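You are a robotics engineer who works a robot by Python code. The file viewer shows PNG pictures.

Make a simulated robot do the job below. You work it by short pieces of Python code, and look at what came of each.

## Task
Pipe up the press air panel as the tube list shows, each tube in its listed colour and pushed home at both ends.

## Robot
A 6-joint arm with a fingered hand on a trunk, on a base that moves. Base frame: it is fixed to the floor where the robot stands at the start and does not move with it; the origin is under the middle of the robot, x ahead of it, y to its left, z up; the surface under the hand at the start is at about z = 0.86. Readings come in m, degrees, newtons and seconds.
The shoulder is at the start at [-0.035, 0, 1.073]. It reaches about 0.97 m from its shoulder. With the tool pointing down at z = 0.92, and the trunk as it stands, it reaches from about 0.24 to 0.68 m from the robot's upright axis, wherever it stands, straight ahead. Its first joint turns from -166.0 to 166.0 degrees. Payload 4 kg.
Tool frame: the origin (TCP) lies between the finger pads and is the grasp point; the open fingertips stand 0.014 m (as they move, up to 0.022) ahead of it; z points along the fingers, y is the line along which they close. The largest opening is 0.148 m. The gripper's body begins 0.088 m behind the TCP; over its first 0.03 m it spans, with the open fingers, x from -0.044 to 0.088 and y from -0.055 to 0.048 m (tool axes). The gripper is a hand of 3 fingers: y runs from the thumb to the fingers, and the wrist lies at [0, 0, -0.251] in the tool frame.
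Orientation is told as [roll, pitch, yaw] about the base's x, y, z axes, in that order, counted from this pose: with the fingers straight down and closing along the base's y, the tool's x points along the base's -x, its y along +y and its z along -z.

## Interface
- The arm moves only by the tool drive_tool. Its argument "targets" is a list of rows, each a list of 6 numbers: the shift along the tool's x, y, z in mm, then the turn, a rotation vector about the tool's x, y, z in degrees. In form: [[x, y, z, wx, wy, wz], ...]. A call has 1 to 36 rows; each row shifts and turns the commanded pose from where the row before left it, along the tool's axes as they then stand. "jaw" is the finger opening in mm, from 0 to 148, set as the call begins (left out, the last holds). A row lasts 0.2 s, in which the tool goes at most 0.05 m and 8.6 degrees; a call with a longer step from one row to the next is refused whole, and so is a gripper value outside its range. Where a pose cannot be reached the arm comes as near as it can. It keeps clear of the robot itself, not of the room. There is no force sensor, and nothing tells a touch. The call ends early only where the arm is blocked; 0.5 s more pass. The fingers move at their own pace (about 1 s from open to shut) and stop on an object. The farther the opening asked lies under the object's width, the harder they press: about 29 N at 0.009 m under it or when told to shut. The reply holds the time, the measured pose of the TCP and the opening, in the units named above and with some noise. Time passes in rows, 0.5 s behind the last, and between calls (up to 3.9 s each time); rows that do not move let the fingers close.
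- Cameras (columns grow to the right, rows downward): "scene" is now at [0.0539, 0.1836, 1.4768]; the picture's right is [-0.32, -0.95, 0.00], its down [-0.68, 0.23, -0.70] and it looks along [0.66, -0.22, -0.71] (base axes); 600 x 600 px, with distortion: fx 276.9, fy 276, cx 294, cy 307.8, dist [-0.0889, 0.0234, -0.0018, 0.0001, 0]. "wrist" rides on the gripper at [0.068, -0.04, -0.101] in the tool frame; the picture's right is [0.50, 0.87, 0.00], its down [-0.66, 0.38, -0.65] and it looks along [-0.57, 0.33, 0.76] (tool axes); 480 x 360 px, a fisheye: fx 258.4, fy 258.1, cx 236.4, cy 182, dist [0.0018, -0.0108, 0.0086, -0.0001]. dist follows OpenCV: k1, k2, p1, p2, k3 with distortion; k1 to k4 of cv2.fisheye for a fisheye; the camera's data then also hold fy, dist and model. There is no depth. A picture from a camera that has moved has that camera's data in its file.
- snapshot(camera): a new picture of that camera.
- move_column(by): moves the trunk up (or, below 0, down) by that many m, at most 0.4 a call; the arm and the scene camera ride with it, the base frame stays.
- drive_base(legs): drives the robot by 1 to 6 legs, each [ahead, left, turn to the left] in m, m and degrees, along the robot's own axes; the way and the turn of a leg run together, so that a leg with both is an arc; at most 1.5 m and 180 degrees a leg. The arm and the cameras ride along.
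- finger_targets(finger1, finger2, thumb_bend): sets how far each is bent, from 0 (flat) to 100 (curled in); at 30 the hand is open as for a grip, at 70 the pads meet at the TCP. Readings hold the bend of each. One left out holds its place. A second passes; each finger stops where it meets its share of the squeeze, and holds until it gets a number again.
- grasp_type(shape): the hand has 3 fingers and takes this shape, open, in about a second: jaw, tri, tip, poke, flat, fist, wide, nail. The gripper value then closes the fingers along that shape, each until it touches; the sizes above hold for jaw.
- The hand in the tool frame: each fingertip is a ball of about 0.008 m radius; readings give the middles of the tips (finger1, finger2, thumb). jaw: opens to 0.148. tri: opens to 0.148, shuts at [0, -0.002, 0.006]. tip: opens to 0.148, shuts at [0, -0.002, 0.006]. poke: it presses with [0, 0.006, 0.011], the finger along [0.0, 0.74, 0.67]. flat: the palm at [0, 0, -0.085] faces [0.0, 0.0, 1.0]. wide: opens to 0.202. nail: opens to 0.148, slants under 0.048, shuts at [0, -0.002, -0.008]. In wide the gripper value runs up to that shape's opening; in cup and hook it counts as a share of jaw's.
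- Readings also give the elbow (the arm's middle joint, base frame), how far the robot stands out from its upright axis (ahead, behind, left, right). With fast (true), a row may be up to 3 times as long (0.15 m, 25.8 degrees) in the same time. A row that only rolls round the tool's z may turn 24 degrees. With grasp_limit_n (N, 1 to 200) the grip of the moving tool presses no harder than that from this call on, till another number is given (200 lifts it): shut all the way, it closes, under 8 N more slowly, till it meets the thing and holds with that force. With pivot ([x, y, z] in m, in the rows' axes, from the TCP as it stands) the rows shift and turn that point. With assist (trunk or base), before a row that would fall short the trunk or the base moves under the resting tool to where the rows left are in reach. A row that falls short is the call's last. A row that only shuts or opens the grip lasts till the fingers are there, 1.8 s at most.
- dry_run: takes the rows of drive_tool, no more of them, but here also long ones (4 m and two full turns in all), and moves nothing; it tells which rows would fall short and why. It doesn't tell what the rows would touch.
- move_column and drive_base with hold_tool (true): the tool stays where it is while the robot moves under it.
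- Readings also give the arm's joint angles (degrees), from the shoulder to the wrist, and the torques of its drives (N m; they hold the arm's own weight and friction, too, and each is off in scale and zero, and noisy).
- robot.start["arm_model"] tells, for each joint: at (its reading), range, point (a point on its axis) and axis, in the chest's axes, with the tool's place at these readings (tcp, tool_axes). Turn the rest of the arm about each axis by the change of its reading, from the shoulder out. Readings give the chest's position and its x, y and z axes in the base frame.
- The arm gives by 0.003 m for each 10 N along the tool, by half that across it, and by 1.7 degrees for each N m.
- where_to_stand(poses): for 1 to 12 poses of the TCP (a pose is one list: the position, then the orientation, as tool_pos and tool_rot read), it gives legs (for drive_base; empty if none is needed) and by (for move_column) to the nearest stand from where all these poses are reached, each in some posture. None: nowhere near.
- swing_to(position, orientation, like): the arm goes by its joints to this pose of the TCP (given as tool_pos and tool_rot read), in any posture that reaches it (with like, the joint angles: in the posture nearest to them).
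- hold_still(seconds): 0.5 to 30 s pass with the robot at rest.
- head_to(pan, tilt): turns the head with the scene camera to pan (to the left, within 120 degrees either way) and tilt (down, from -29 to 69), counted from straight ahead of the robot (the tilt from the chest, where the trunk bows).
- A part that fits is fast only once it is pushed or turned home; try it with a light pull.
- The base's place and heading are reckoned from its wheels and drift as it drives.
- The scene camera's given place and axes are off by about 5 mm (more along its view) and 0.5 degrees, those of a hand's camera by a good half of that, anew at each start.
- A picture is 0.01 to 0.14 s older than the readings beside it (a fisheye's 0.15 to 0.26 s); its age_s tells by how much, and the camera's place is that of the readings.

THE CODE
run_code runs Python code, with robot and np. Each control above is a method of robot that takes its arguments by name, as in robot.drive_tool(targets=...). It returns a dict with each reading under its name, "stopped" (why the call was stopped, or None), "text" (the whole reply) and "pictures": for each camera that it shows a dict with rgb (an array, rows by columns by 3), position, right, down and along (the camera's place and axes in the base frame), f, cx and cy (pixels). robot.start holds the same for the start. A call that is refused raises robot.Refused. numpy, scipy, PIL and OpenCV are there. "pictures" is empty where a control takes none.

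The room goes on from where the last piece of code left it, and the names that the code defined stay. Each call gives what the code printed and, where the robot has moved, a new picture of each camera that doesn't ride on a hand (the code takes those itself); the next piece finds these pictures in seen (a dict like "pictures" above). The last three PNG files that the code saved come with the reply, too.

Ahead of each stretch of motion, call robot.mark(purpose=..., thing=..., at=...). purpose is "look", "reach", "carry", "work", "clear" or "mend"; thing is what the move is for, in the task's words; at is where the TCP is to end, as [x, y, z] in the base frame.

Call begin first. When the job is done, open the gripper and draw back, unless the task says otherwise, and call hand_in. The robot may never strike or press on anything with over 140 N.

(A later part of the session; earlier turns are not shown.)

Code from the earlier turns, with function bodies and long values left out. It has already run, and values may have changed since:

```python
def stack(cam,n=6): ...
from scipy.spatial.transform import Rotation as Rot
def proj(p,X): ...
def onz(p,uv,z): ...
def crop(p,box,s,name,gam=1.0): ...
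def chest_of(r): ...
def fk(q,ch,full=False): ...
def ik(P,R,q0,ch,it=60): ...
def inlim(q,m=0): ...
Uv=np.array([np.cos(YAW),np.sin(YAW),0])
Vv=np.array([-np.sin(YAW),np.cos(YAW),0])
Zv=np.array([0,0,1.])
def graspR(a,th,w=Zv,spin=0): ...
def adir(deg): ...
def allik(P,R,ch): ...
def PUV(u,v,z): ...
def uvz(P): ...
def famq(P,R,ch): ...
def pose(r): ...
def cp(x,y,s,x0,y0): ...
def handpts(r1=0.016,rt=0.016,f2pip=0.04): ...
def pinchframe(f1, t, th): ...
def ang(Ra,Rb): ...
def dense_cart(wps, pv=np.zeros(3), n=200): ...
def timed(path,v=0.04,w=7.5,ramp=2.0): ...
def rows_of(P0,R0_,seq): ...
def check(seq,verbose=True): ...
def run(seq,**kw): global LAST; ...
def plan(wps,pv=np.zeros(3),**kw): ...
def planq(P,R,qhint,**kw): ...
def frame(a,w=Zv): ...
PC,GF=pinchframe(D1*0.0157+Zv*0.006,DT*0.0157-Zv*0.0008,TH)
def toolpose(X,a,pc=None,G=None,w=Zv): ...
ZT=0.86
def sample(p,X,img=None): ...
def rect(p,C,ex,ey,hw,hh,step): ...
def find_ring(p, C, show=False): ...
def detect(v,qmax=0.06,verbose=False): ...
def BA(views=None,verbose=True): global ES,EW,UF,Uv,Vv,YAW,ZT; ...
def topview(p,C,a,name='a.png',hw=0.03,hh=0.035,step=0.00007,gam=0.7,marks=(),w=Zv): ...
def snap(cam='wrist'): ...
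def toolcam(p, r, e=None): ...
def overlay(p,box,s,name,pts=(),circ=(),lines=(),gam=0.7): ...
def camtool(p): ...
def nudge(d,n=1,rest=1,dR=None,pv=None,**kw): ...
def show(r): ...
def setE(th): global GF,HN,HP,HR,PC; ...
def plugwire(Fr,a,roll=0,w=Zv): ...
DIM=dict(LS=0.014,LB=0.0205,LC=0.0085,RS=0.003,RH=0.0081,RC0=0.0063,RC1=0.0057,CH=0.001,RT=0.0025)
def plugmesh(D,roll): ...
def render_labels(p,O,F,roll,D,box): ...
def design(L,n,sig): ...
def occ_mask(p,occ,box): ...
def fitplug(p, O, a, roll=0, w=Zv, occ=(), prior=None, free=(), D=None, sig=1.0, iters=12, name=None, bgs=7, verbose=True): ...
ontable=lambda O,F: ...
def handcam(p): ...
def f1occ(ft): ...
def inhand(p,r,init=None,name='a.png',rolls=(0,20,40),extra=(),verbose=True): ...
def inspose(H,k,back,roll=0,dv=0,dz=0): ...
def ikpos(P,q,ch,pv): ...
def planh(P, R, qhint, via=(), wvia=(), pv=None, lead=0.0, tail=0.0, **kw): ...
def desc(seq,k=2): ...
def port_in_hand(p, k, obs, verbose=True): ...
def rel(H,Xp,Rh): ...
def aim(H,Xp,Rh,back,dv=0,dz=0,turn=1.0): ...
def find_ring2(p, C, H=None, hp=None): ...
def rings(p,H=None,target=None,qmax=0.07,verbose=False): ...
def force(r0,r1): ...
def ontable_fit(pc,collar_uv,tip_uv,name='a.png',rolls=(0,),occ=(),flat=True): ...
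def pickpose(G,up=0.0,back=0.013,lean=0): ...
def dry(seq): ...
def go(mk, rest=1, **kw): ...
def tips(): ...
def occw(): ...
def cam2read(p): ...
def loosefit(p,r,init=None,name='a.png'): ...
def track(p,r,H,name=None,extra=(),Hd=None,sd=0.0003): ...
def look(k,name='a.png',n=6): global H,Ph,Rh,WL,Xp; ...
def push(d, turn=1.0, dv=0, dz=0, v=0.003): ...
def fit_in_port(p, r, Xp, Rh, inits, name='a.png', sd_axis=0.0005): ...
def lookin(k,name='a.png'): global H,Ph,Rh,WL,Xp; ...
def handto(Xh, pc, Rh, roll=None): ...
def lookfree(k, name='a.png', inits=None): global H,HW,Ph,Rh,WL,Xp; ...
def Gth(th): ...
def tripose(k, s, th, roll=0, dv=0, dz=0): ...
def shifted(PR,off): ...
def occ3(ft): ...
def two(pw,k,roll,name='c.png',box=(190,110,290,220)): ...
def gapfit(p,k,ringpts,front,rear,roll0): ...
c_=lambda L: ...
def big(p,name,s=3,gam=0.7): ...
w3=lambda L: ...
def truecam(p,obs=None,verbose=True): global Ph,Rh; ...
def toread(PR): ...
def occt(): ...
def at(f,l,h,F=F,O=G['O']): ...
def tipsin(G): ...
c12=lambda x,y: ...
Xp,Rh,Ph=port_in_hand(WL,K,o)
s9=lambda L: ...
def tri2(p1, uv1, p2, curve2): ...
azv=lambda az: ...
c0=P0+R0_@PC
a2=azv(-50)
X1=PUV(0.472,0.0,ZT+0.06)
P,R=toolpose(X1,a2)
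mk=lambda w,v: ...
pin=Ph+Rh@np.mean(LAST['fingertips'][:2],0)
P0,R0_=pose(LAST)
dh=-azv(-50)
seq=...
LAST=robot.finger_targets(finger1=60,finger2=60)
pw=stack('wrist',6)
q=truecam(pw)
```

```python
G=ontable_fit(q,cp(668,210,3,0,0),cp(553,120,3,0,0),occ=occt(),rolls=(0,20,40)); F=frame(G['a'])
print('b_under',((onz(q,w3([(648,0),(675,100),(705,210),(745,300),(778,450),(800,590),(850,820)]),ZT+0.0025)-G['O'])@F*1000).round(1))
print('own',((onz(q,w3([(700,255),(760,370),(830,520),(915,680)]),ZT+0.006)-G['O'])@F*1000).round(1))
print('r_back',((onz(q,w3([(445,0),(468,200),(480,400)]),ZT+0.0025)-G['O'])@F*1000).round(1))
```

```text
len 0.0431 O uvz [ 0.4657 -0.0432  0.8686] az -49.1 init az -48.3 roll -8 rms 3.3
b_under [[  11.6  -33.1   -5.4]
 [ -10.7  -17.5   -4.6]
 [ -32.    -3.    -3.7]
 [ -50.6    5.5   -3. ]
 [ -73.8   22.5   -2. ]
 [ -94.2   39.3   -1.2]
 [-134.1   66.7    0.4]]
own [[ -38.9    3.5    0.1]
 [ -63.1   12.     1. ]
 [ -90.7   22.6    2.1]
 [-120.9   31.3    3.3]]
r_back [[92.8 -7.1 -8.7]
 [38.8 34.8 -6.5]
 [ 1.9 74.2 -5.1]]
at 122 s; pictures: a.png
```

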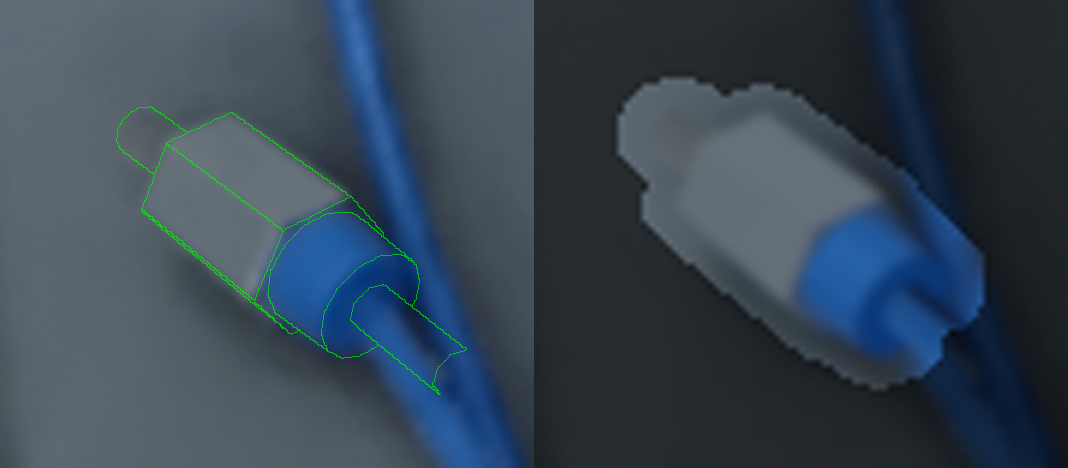

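```python
TH=60; G3=Gth(TH); M27=np.array([0,0.0105,0.006])
def at3(G,f,l,h,mid=M27,th=None,yaw=0):
    F=frame(G['a']*[1,1,0]); X=G['O']+F[:,0]*f+F[:,1]*l; X[2]=ZT+h; a=Rot.from_rotvec(Zv*np.radians(yaw)).apply(F[:,0])
    return toread(toolpose(X,a,pc=mid,G=Gth(th or TH)))
P,R=at3(G,-0.016,0,0.022); print([np.round(x) for x in allik(P,R,chest_of(LAST))])
P0,R0_=pose(LAST); c0=P0+R0_@PC; c1=P+R@PC
robot.mark(purpose='mend',thing='pick up the fallen blue plug',at=at3(G,-0.016,0,0.008)[0].tolist())
mk=lambda w,v: planh(P,R,np.array([-44,7,124,95,-60,135.]),via=[c0+Zv*0.02+(c1-c0)*0.15,c1+Zv*0.012-(c1-c0)*0.25],w=w*0.6,v=v*0.4)
go(mk,rest=2,jaw=27); show(LAST); RB=LAST
pw=stack('wrist',6); big(pw,'w.png'); q=truecam(pw)
```

```text
[array([-39.,   9., 130.,  87., -61., 143.]), array([-39.,   9., 130., -93.,  61., -37.])]
rows 8 ok True ikerr 0.0 qend [-39.   9. 130.  87. -61. 143.] min [-45.   5. 124.  87. -61. 128.] max [-39.   9. 130. 108. -55. 143.] step [2. 1. 2. 5. 1. 3.] zmin 0.8667 umax 0.4775
t 124.0 err mm [ 0.4 -0.9 -2. ] deg 0.51 q [-38.5, 9.2, 0.0, 129.9, 87.0, -61.1, 143.4]
124.0 jaw [63.0, 63.0, 62.0] [[0.0178, 0.0103, 0.0055], [-0.0193, 0.011, 0.0067], [-0.0005, -0.0203, 0.0053]] 0.0279
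rings ['M2', 'M3'] true-read uvz mm [-0.7 -0.7  0.2] deg 0.16
at 124 s; pictures: scene, w.png
```

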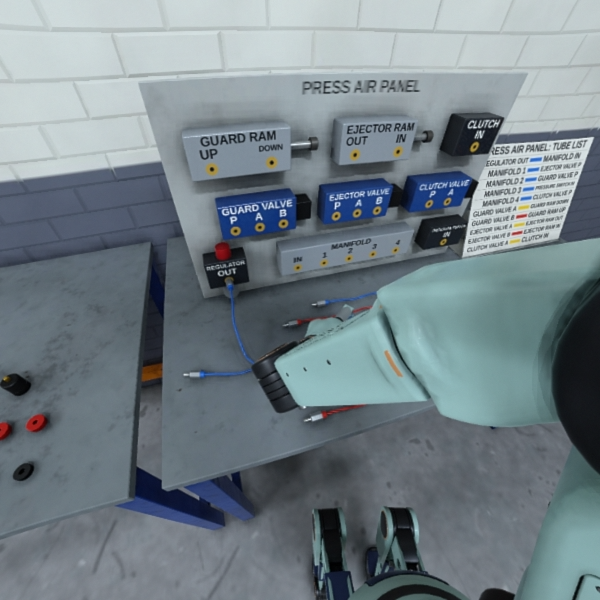

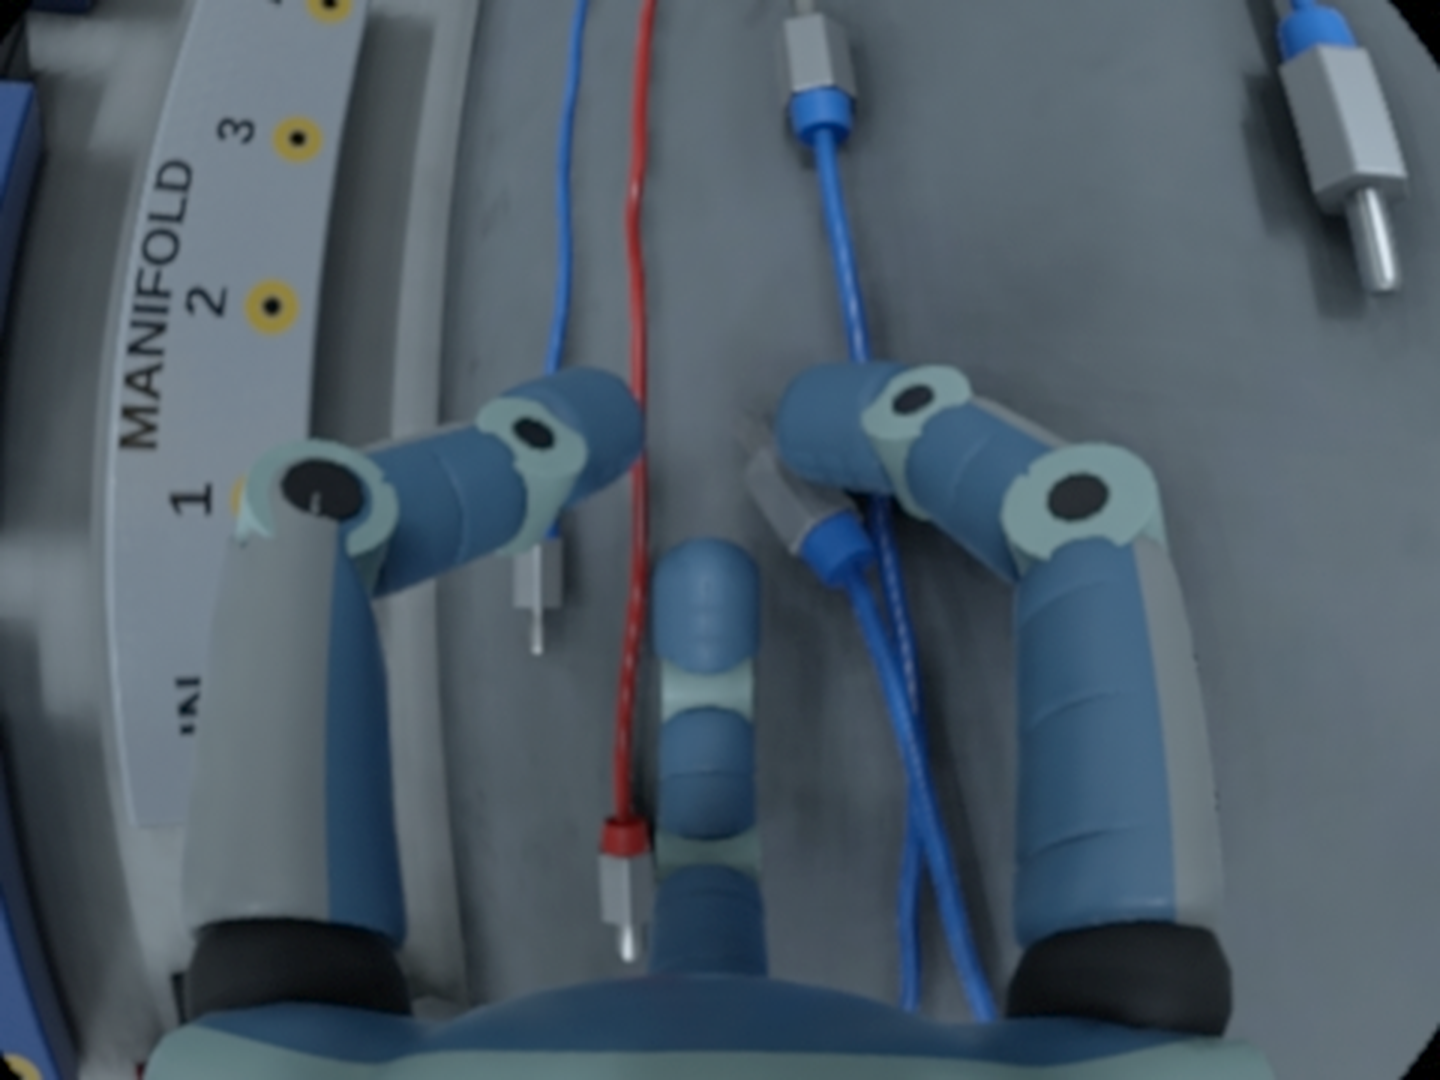

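```python
G1=ontable_fit(q,cp(848,568,3,0,0),cp(748,425,3,0,0),occ=occt(),rolls=(G['roll'],)); tipsin(G)
seq=[at3(G,-0.012,-0.001,0.0165),at3(G,-0.011,0.002,0.0138),at3(G,-0.011,0.011,0.0135),at3(G,-0.012,0.020,0.012),at3(G,-0.014,0.020,0.009)]
if dry(seq): run(seq+[seq[-1]]*2)
print(force(RB,LAST)); show(LAST)
pw=stack('wrist',6); big(pw,'w.png'); q=truecam(pw)
```

```text
len 0.0395 O uvz [ 0.465  -0.0418  0.8684] az -48.3 init az -48.6 roll -3 rms 3.3
tips in plug frame (fwd,left,up) [[-15.1, -18.0, 14.5], [-14.1, 19.1, 13.4]] hand yaw vs plug -0.5
t 125.6 err mm [ 0.4 -0.4 -1.7] deg 0.23 q [-39.0, 12.9, 0.0, 127.1, 86.6, -61.6, 143.8]
[-1.   0.6 -0.1]
125.6 jaw [63.0, 63.0, 62.0] [[0.0181, 0.0103, 0.0059], [-0.0193, 0.011, 0.0067], [-0.0005, -0.0203, 0.0053]] 0.0277
rings ['M1', 'M2', 'M3'] true-read uvz mm [-1.4 -1.4  1.7] deg 0.29
at 126 s; pictures: scene, a.png, w.png
```

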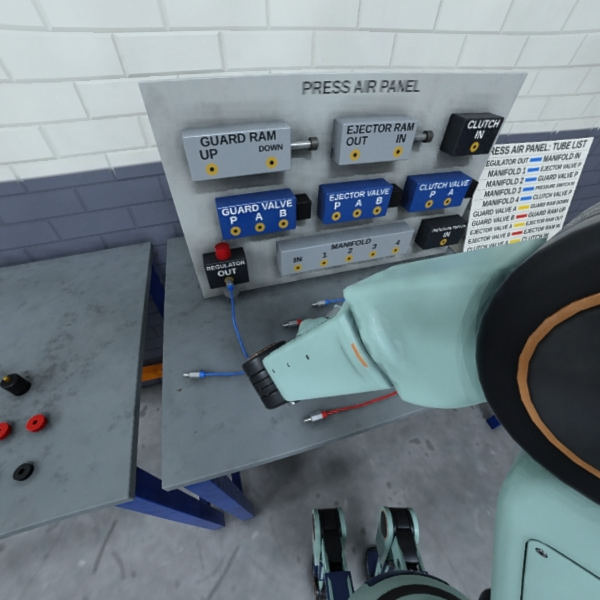

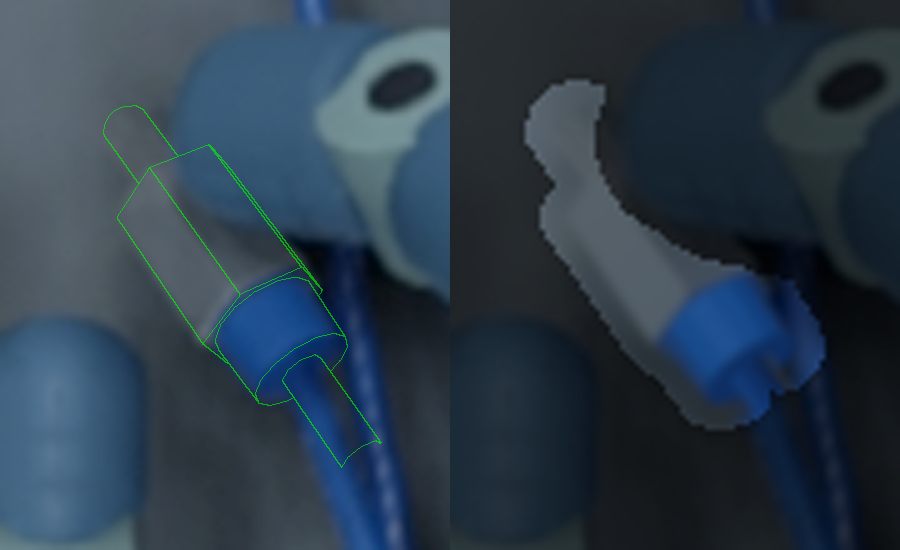

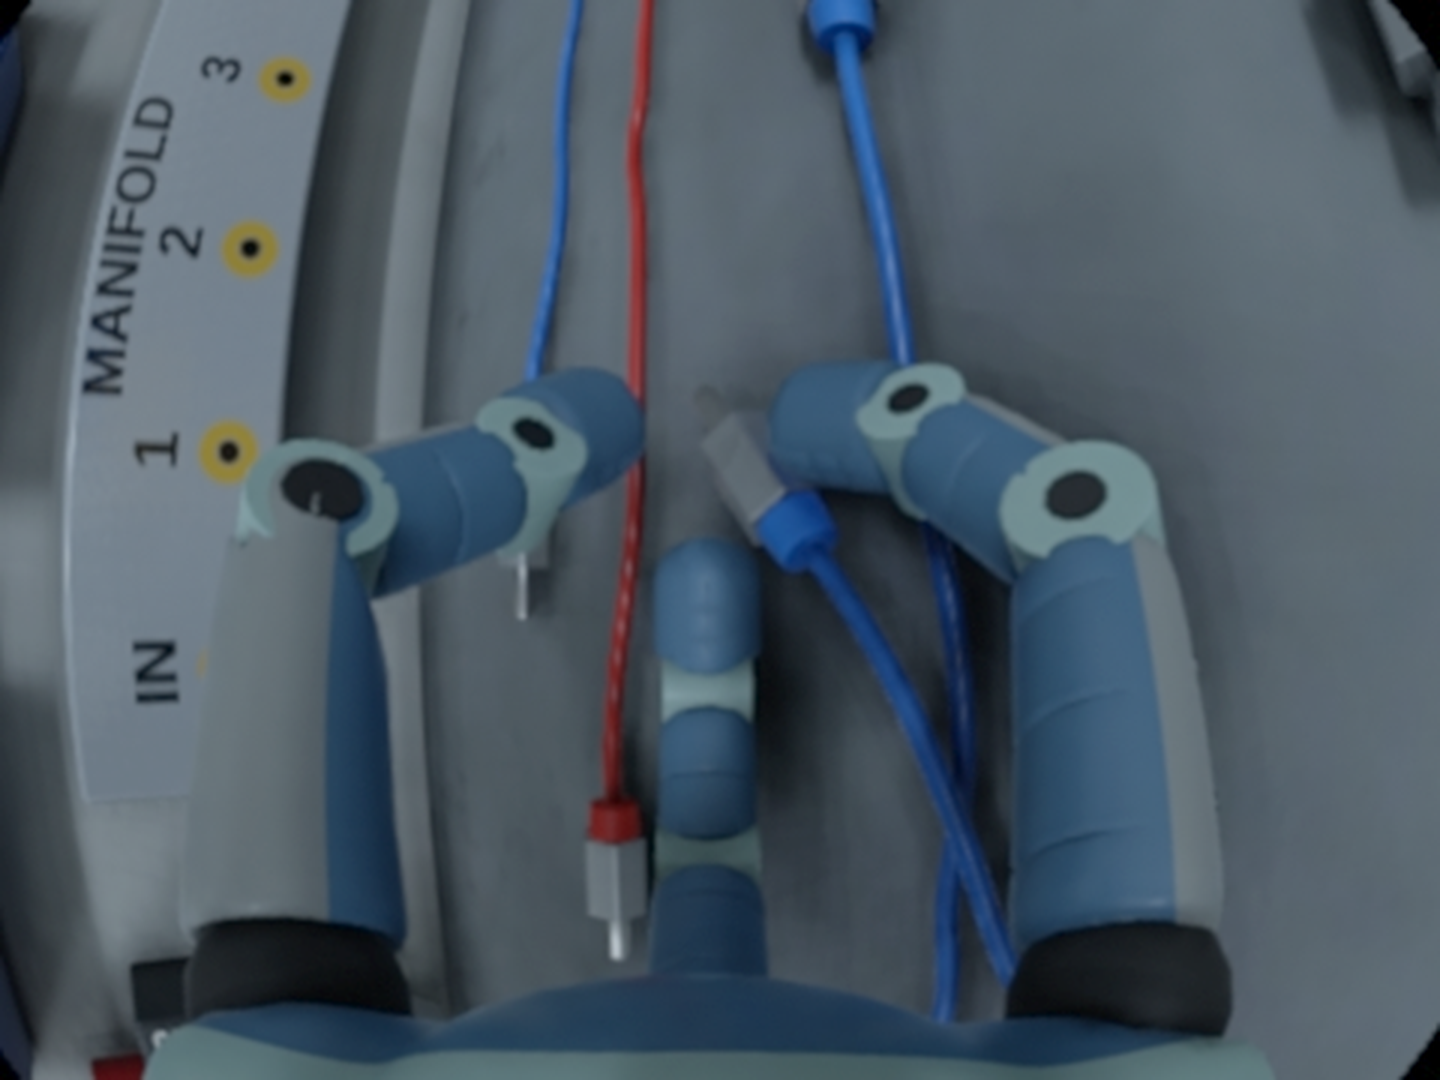

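```python
G=ontable_fit(q,cp(810,550,3,0,0),cp(703,390,3,0,0),occ=occt(),rolls=(G1['roll'],)); t=tipsin(G); F=frame(G['a']*[1,1,0])
m=t[:2].mean(0)/1000
nudge(F[:,0]*(-0.0175-m[0])+F[:,1]*(-m[1]*0.6)-Zv*0.004,1,1); print(force(RB,LAST)); show(LAST)
```

```text
len 0.0426 O uvz [ 0.4796 -0.0344  0.8687] az -48.9 init az -48.5 roll 16 rms 2.7
tips in plug frame (fwd,left,up) [[-15.8, -15.4, 2.1], [-15.3, 22.0, 0.9]] hand yaw vs plug -0.1
t 126.8 err mm [0.9 1.6 3.2] deg 0.0 q [-39.2, 13.1, 0.0, 127.5, 86.3, -61.8, 144.6]
[-2.2  0.3 -3.9]
126.8 jaw [64.0, 63.0, 62.0] [[0.0178, 0.0091, 0.0063], [-0.0185, 0.0085, 0.0062], [-0.0005, -0.0203, 0.0053]] 0.0275
at 127 s; pictures: scene, a.png
```

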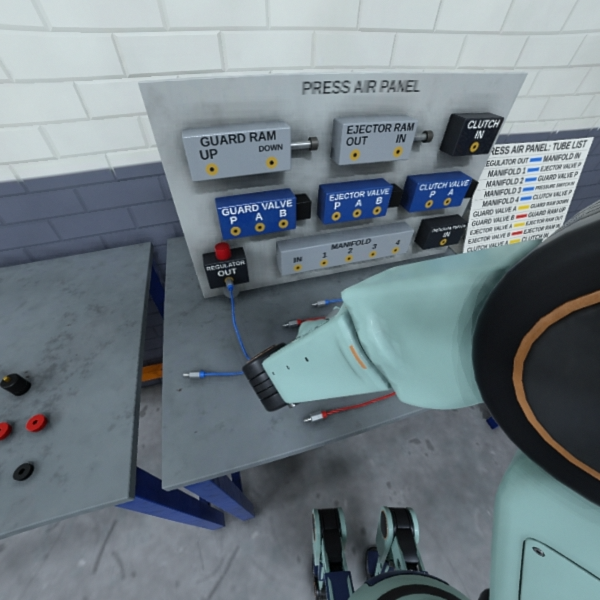

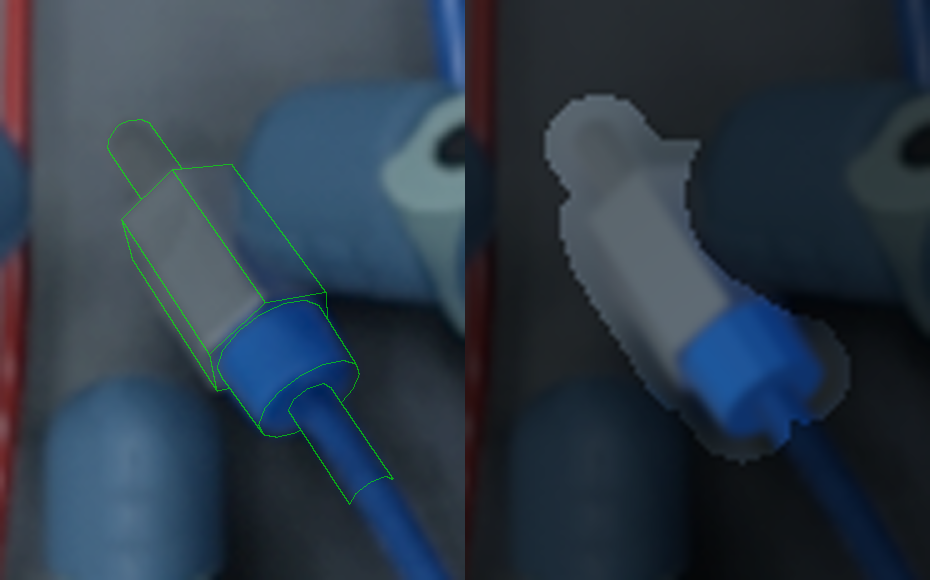

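```python
P0,R0_=pose(LAST); run([(P0,R0_)]*2,jaw=0); show(LAST); print(force(RB,LAST))
pw=stack('wrist',8); big(pw,'w.png'); crop(pw,(195,110,305,210),10,'a.png',0.55)
```

```text
t 128.7 err mm [-2.1 -1.5  1.6] deg 0.1 q [-39.3, 13.0, 0.0, 127.5, 86.3, -61.9, 144.7]
128.7 jaw [69.0, 70.0, 72.0] [[0.0113, 0.0023, 0.0052], [-0.0115, 0.0004, 0.005], [-0.0003, -0.0044, 0.0031]] 0.0042
[-0.9 -0.6 -4.2]
at 129 s; pictures: scene, w.png, a.png
```

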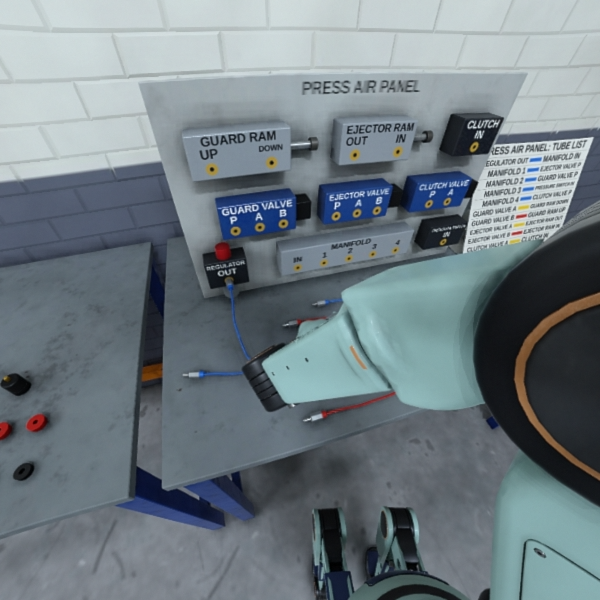

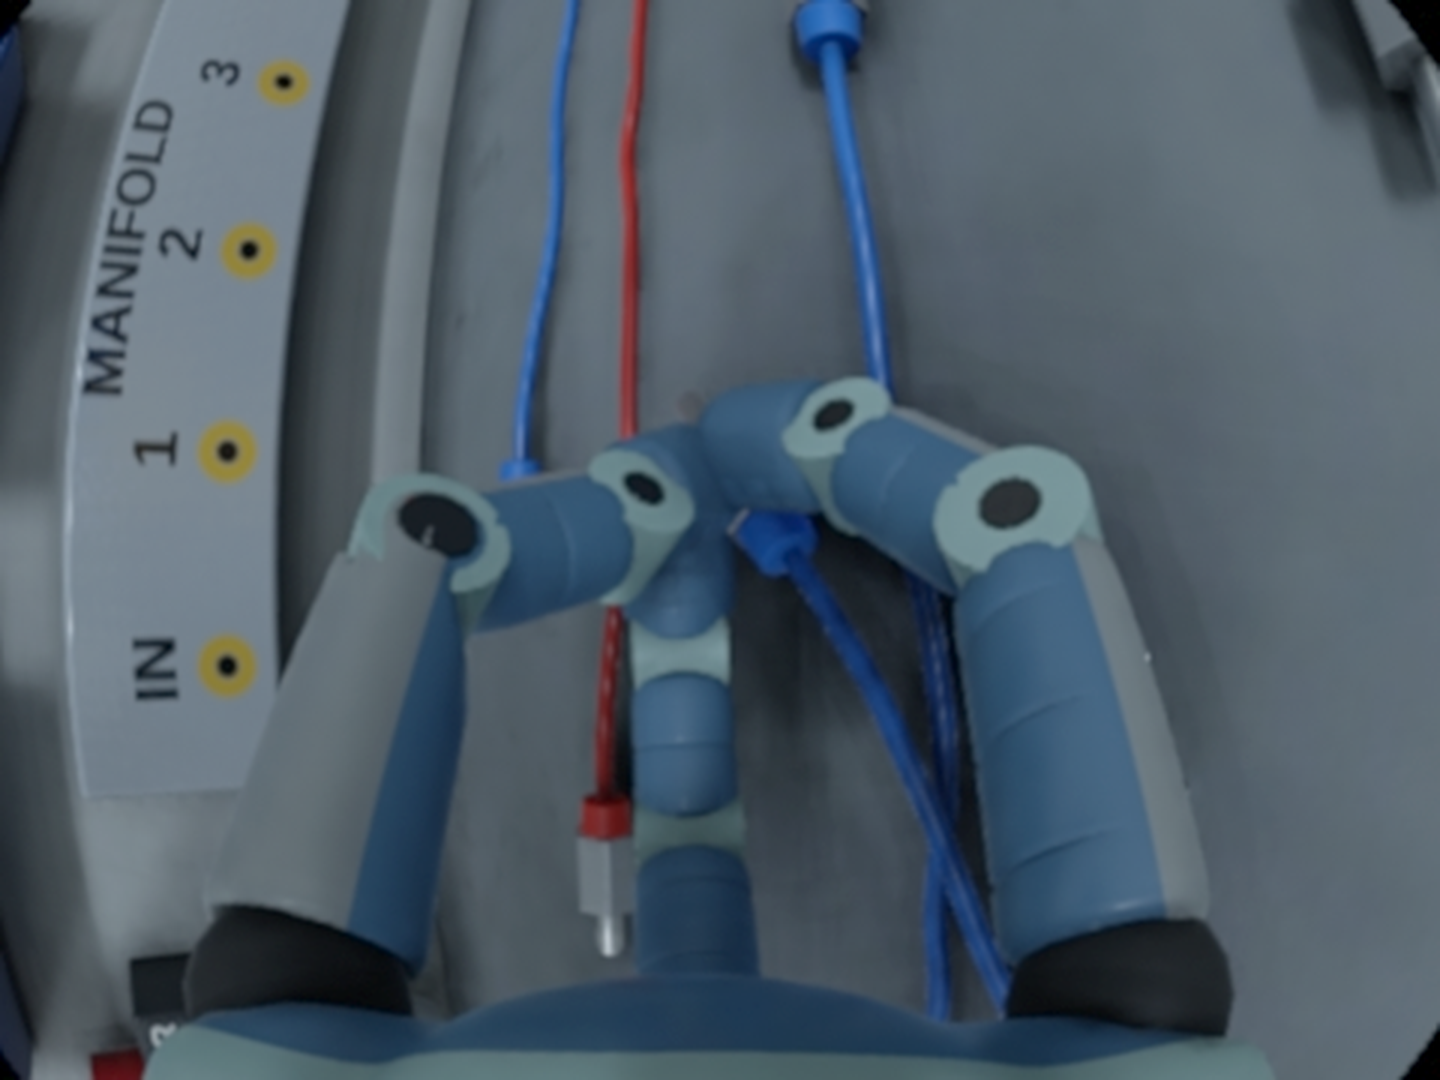

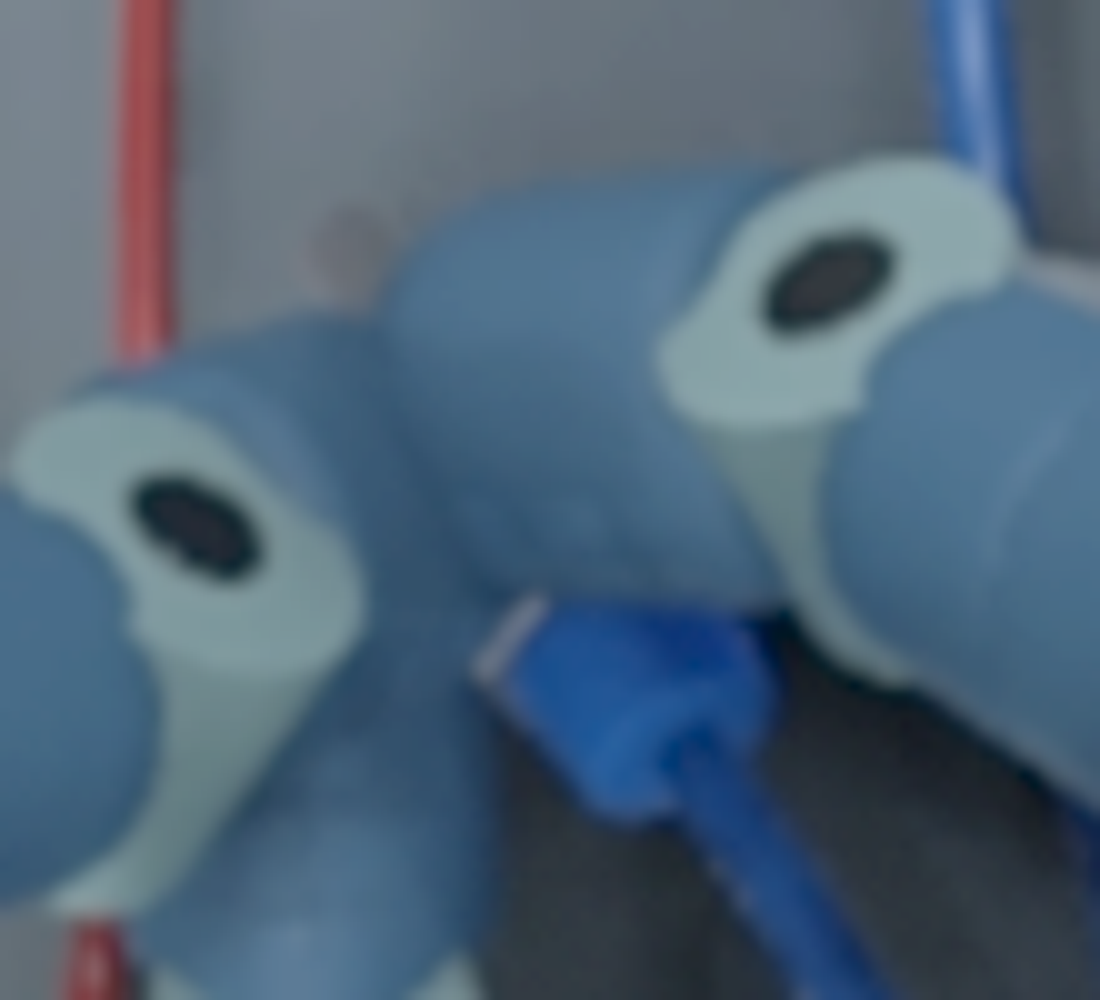

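```python
P0,R0_=pose(LAST); run([(P0+Zv*0.002,R0_)]*2,jaw=34); show(LAST)
pw=stack('wrist',4); q=truecam(pw)
M60=np.array([0,0.013,0.006])
T=at3(G,-0.016,0.004,0.0155,mid=M60,th=45)
go(lambda w,v: plan([T],M60,w=w*0.7,v=v),rest=0)
LAST=robot.finger_targets(finger1=60,finger2=60,thumb_bend=100); show(LAST); RB=LAST
pw=stack('wrist',8); big(pw,'w.png'); q=truecam(pw)
G=ontable_fit(q,proj(q,G['O']-G['a']*0.028)[0],proj(q,G['O']+G['a']*0.014)[0],occ=occt(),rolls=(0,20,40)); t=tipsin(G)
```

```text
t 129.6 err mm [1.9 0.5 0. ] deg 0.1 q [-39.3, 12.8, 0.0, 127.4, 86.7, -61.8, 144.1]
129.6 jaw [60.0, 60.0, 62.0] [[0.0236, 0.0119, 0.004], [-0.0237, 0.0119, 0.0054], [-0.0002, -0.0257, 0.0059]] 0.0381
rings ['M2', 'M3'] true-read uvz mm [-1.8 -0.2 -1.6] deg 0.09
rows 5 ok True ikerr 0.0 qend [-34.   7. 121. 105. -48. 121.] min [-39.   7. 121.  87. -62. 121.] max [-34.  13. 127. 105. -48. 144.] step [2. 2. 2. 6. 5. 8.] zmin 0.8641 umax 0.4963
t 131.2 err mm [-1.5 -1.1 -3.4] deg 0.45 q [-33.6, 6.7, 0.0, 121.9, 104.3, -47.7, 121.7]
132.5 fingers [60.0, 60.0, 100.0] [[0.022, 0.0135, 0.0061], [-0.0227, 0.0129, 0.0054], [0.0006, 0.0281, -0.0366]] 0.0363
rings ['MIN', 'M1', 'M2', 'M3'] true-read uvz mm [ 0.4  0.2 -0.1] deg 0.36
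len 0.0426 O uvz [ 0.4778 -0.0373  0.8685] az -49.1 init az -47.9 roll -25 rms 3.5
tips in plug frame (fwd,left,up) [[-16.6, -14.7, 6.1], [-16.9, 30.0, 7.1]] hand yaw vs plug 0.4
at 133 s; pictures: scene, w.png, a.png
```

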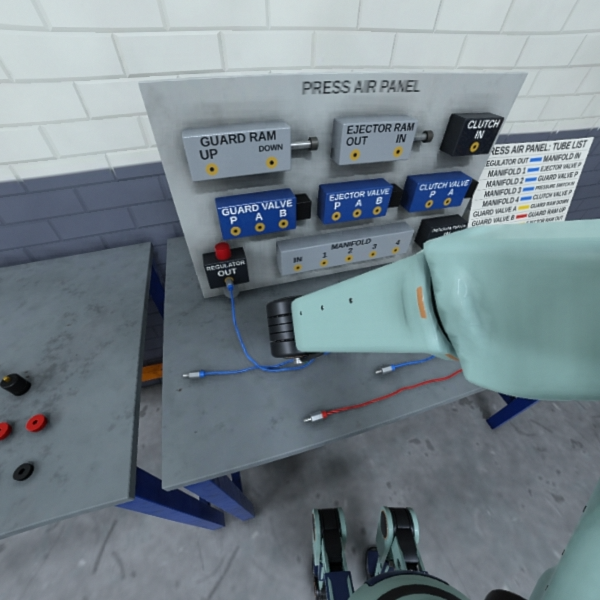

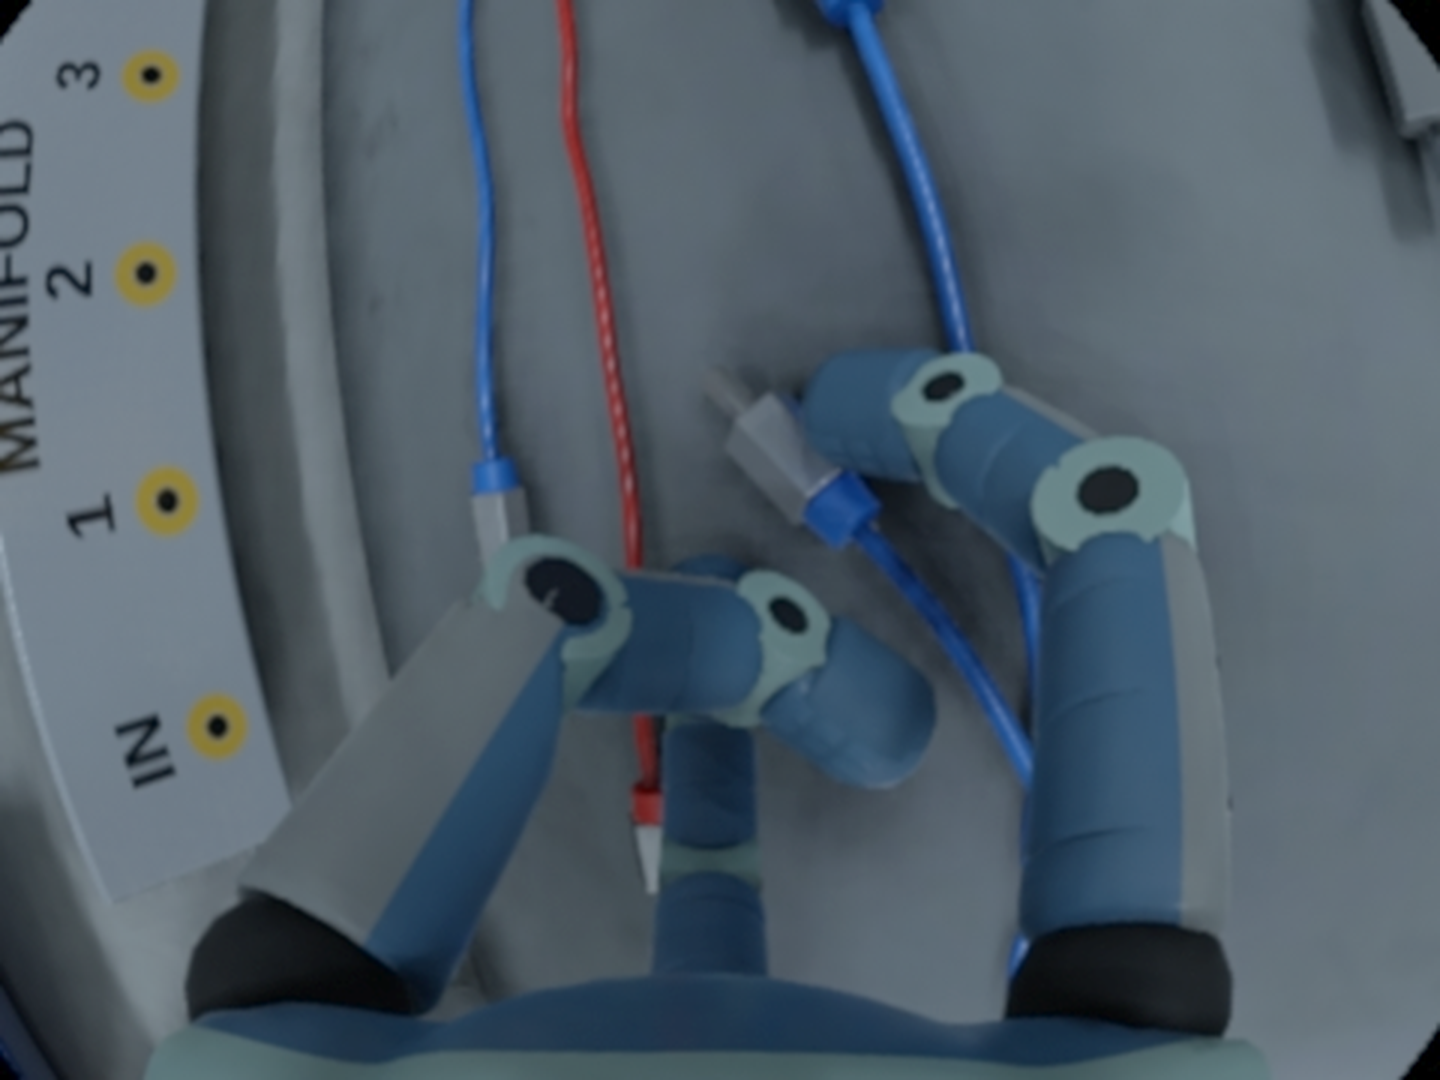

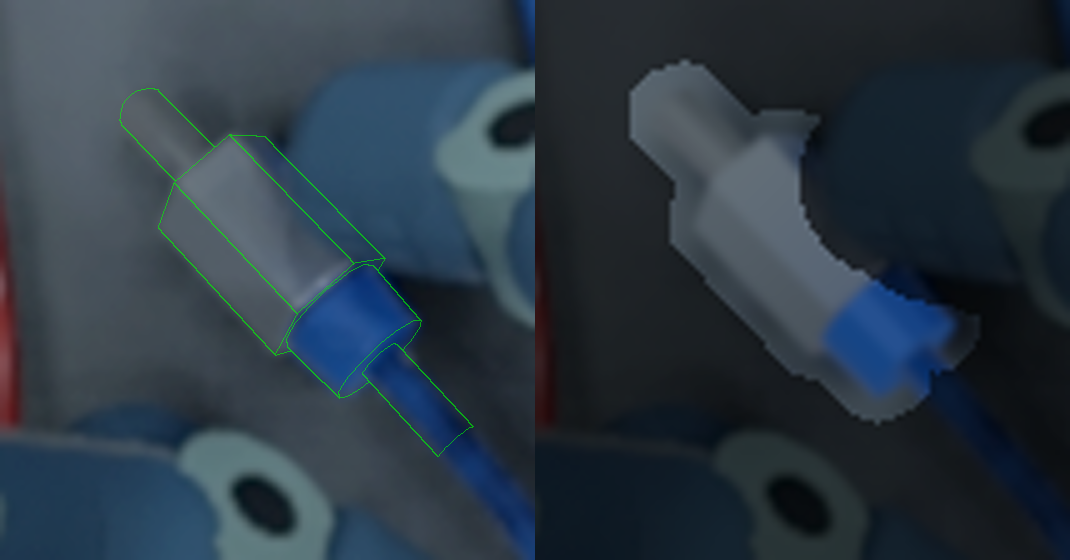

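```python
LAST=robot.finger_targets(finger1=63,finger2=63); show(LAST)
nudge(-Zv*0.0105,2,2); print(force(RB,LAST)); show(LAST)
pw=stack('wrist',8); q=truecam(pw); F=frame(G['a']); O2=G['O']+F[:,1]*0.006
G=ontable_fit(q,proj(q,O2-G['a']*0.028)[0],proj(q,O2+G['a']*0.014)[0],occ=occt(),rolls=(0,20,40)); t=tipsin(G)
```

```text
133.5 fingers [63.0, 63.0, 100.0] [[0.0181, 0.0099, 0.0062], [-0.018, 0.0102, 0.0063], [-0.0003, 0.028, -0.0387]] 0.0368
t 134.8 err mm [0.8 0.5 2.6] deg 0.17 q [-33.5, 7.7, 0.0, 122.3, 102.7, -47.3, 123.9]
[-1.   1.3 -4. ]
134.8 fingers [64.0, 63.0, 100.0] [[0.018, 0.0099, 0.0046], [-0.0177, 0.0099, 0.0049], [-0.0004, 0.0291, -0.0392]] 0.0359
rings ['MIN', 'M1', 'M2', 'M3'] true-read uvz mm [-0.6 -0.7 -1.4] deg 0.26
len 0.0425 O uvz [ 0.4823 -0.0336  0.8686] az -45.5 init az -48.2 roll 10 rms 2.9
tips in plug frame (fwd,left,up) [[-15.9, -16.0, 0.5], [-13.8, 19.7, 0.3]] hand yaw vs plug -3.1
at 135 s; pictures: scene, a.png
```

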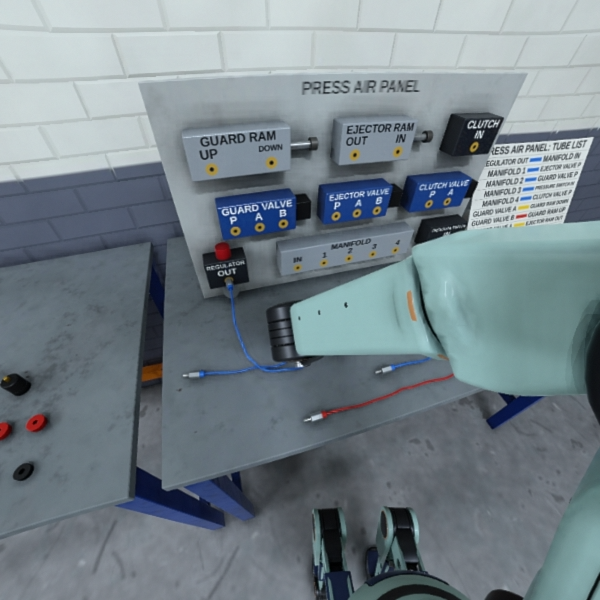

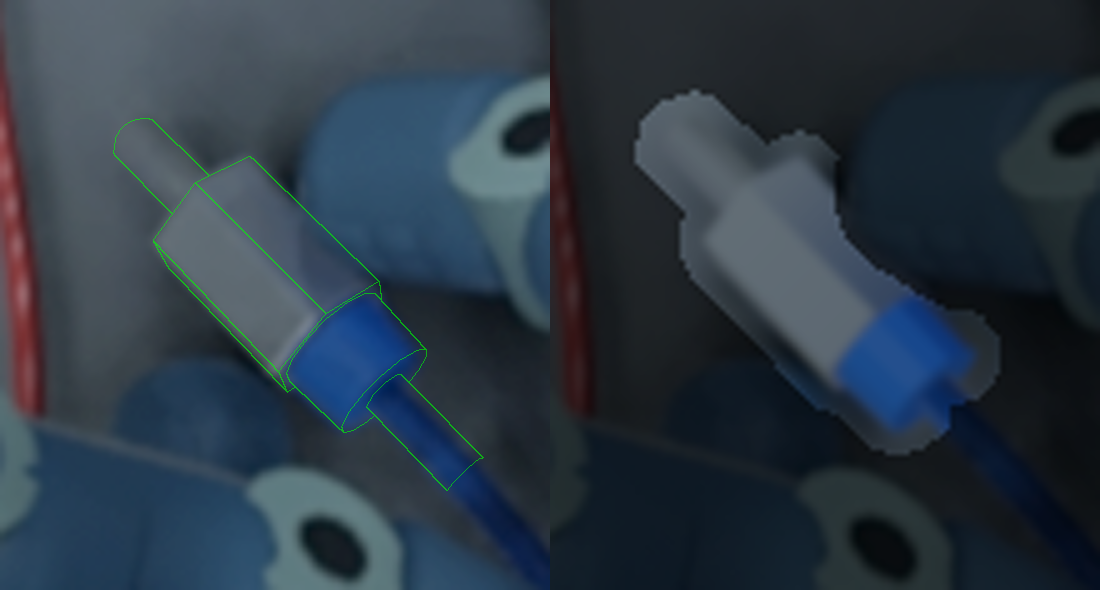

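```python
Hpre=dict(O=Rh.T@(G['O']-Ph),a=Rh.T@G['a'],roll=G['roll']); ft0=np.array(LAST['fingertips'])
LAST=robot.finger_targets(finger1=75,finger2=75); show(LAST); print(force(RB,LAST))
def inhand2(p,r,init,name='a.png',h0=0.001,sh=0.0008,pitch0=0,sp=1.5,rolls=None,extra=(),mid=None):
    ft=np.array(r['fingertips']); mid=(ft[0]+ft[1])/2 if mid is None else mid; q=handcam(p)
    def prior(O,F):
        d=F.T@(mid-O); return 3*np.array([d[1]/0.001,(d[2]-h0)/sh,(np.degrees(F[:,0]@GF[:,2])-pitch0)/sp])
    fs=[fitplug(q,init['O'],init['a'],ro,w=GF[:,2],occ=f1occ(ft)+list(extra),prior=prior,verbose=False,iters=8) for ro in (rolls or (init['roll'],))]
    f=min(fs,key=lambda f:f['rms']); f=fitplug(q,f['O'],f['a'],f['roll'],w=GF[:,2],occ=f1occ(ft)+list(extra),prior=prior,name=name,verbose=False)
    f['tip']=f['O']+f['a']*DIM['LS']; g=GF.T@f['a']
    print('pinch in plug frame mm',(f['F'].T@(mid-f['O'])*1000).round(1),'yaw,pitch',np.degrees([np.arctan2(g[1],g[0]),np.arcsin(g[2])]).round(1),'roll',round(f['roll']%60),'tip(G)',(GF.T@(f['tip']-PC)*1000).round(1),'rms',round(f['rms'],2))
    return f
pw=stack('wrist',8); Wc=pw
print('before closing: tip(G)',(GF.T@(Hpre['O']+Hpre['a']*0.014-PC)*1000).round(1),'tips moved (G)',((np.array(LAST['fingertips'])-ft0)[:2]@GF*1000).round(1))
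ini=dict(O=Hpre['O']+GF@[0.003,0.001,0.004],a=Hpre['a'],roll=Hpre['roll'])
Hf=inhand2(pw,LAST,ini,name='b.png',sh=0.01,sp=20,rolls=(-10,10,30))
H=inhand2(pw,LAST,ini,name='a.png',rolls=(-10,10,30))
```

```text
135.8 fingers [67.0, 66.0, 100.0] [[0.0139, 0.0049, 0.0066], [-0.0137, 0.0061, 0.0063], [0.0002, 0.0295, -0.0388]] 0.0366
[ 0.  -0.   0.5]
before closing: tip(G) [26.7 -0.5 -0.1] tips moved (G) [[ 4.9  4.1  2.1]
 [ 3.7 -4.   1.7]]
pinch in plug frame mm [-14.3  -0.1  -0.5] yaw,pitch [ 2.6 -1.8] roll 59 tip(G) [30.4  1.3  1. ] rms 3.24
pinch in plug frame mm [-14.8  -0.7   0.5] yaw,pitch [1.8 0.2] roll 58 tip(G) [30.9  1.5  1.1] rms 3.25
at 136 s; pictures: scene, b.png, a.png
```

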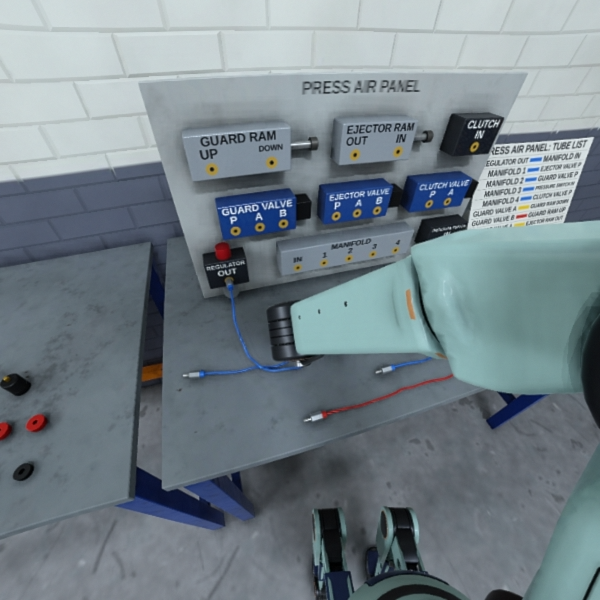

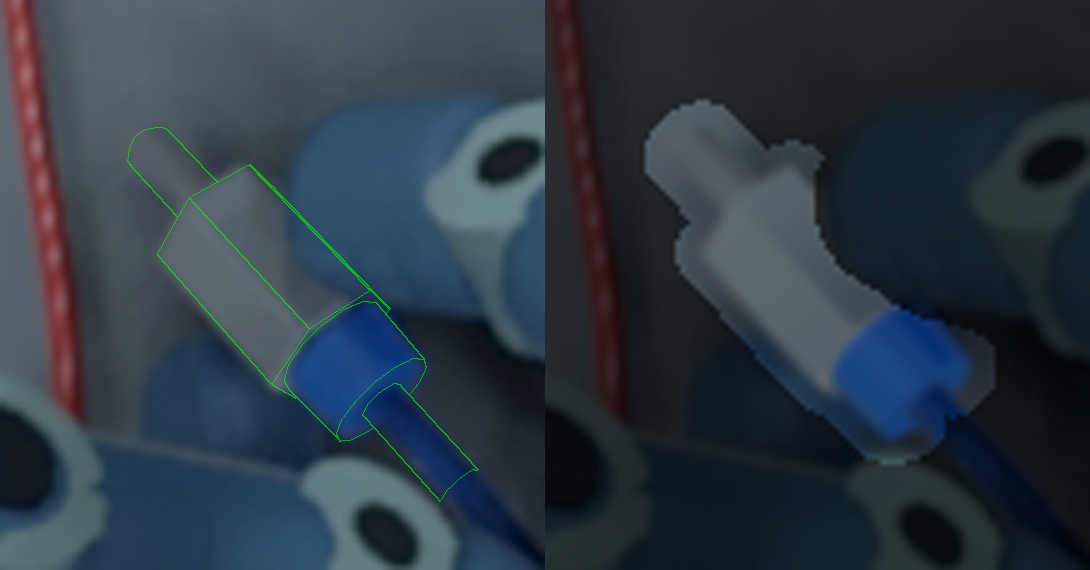

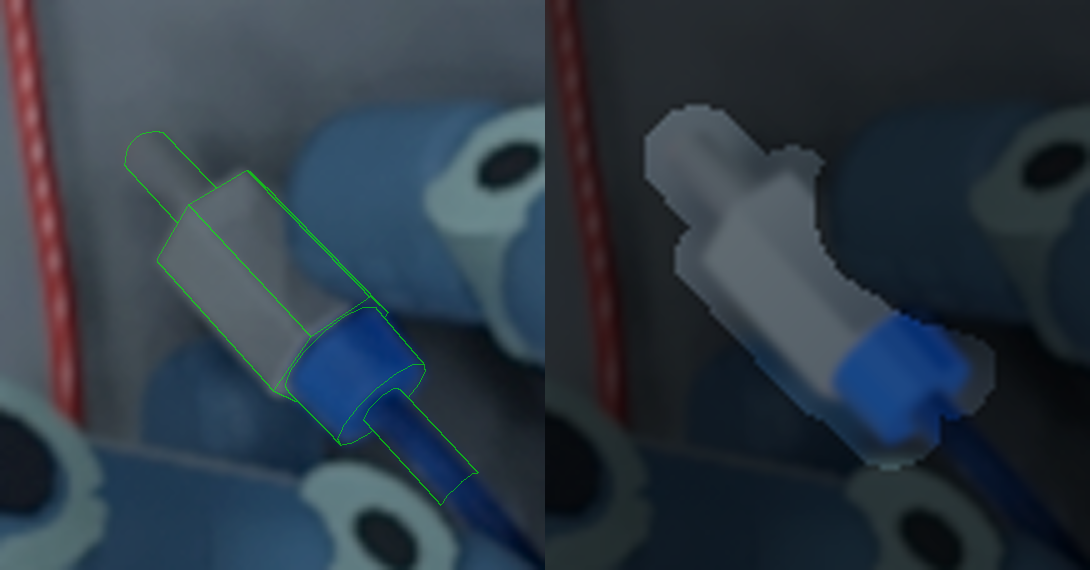

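```python
ft0=np.array(LAST['fingertips'])
LAST=robot.finger_targets(finger1=75,finger2=75); show(LAST); print(force(RB,LAST))
pw=stack('wrist',8); d=(np.array(LAST['fingertips'])-ft0)[:2]; print('tips moved (G)',(d@GF*1000).round(1))
ini=dict(O=H['O']+d.mean(0),a=H['a'],roll=H['roll'])
Hf=inhand2(pw,LAST,ini,name='b.png',sh=0.01,sp=20)
H=inhand2(pw,LAST,ini,name='a.png')
```

```text
136.7 fingers [68.0, 67.0, 100.0] [[0.013, 0.0019, 0.0049], [-0.0139, 0.0035, 0.005], [0.0005, 0.0289, -0.0391]] 0.0377
[-0.1  0.   0.4]
tips moved (G) [[0.9 0.9 3.3]
 [0.9 0.2 2.8]]
pinch in plug frame mm [-15.5   0.1   0.9] yaw,pitch [0.9 3.9] roll 60 tip(G) [32.5  0.8  5.6] rms 2.8
pinch in plug frame mm [-15.4   0.2   0.9] yaw,pitch [1.8 1.1] roll 59 tip(G) [32.4  1.2  4.1] rms 2.91
at 137 s; pictures: scene, b.png, a.png
```

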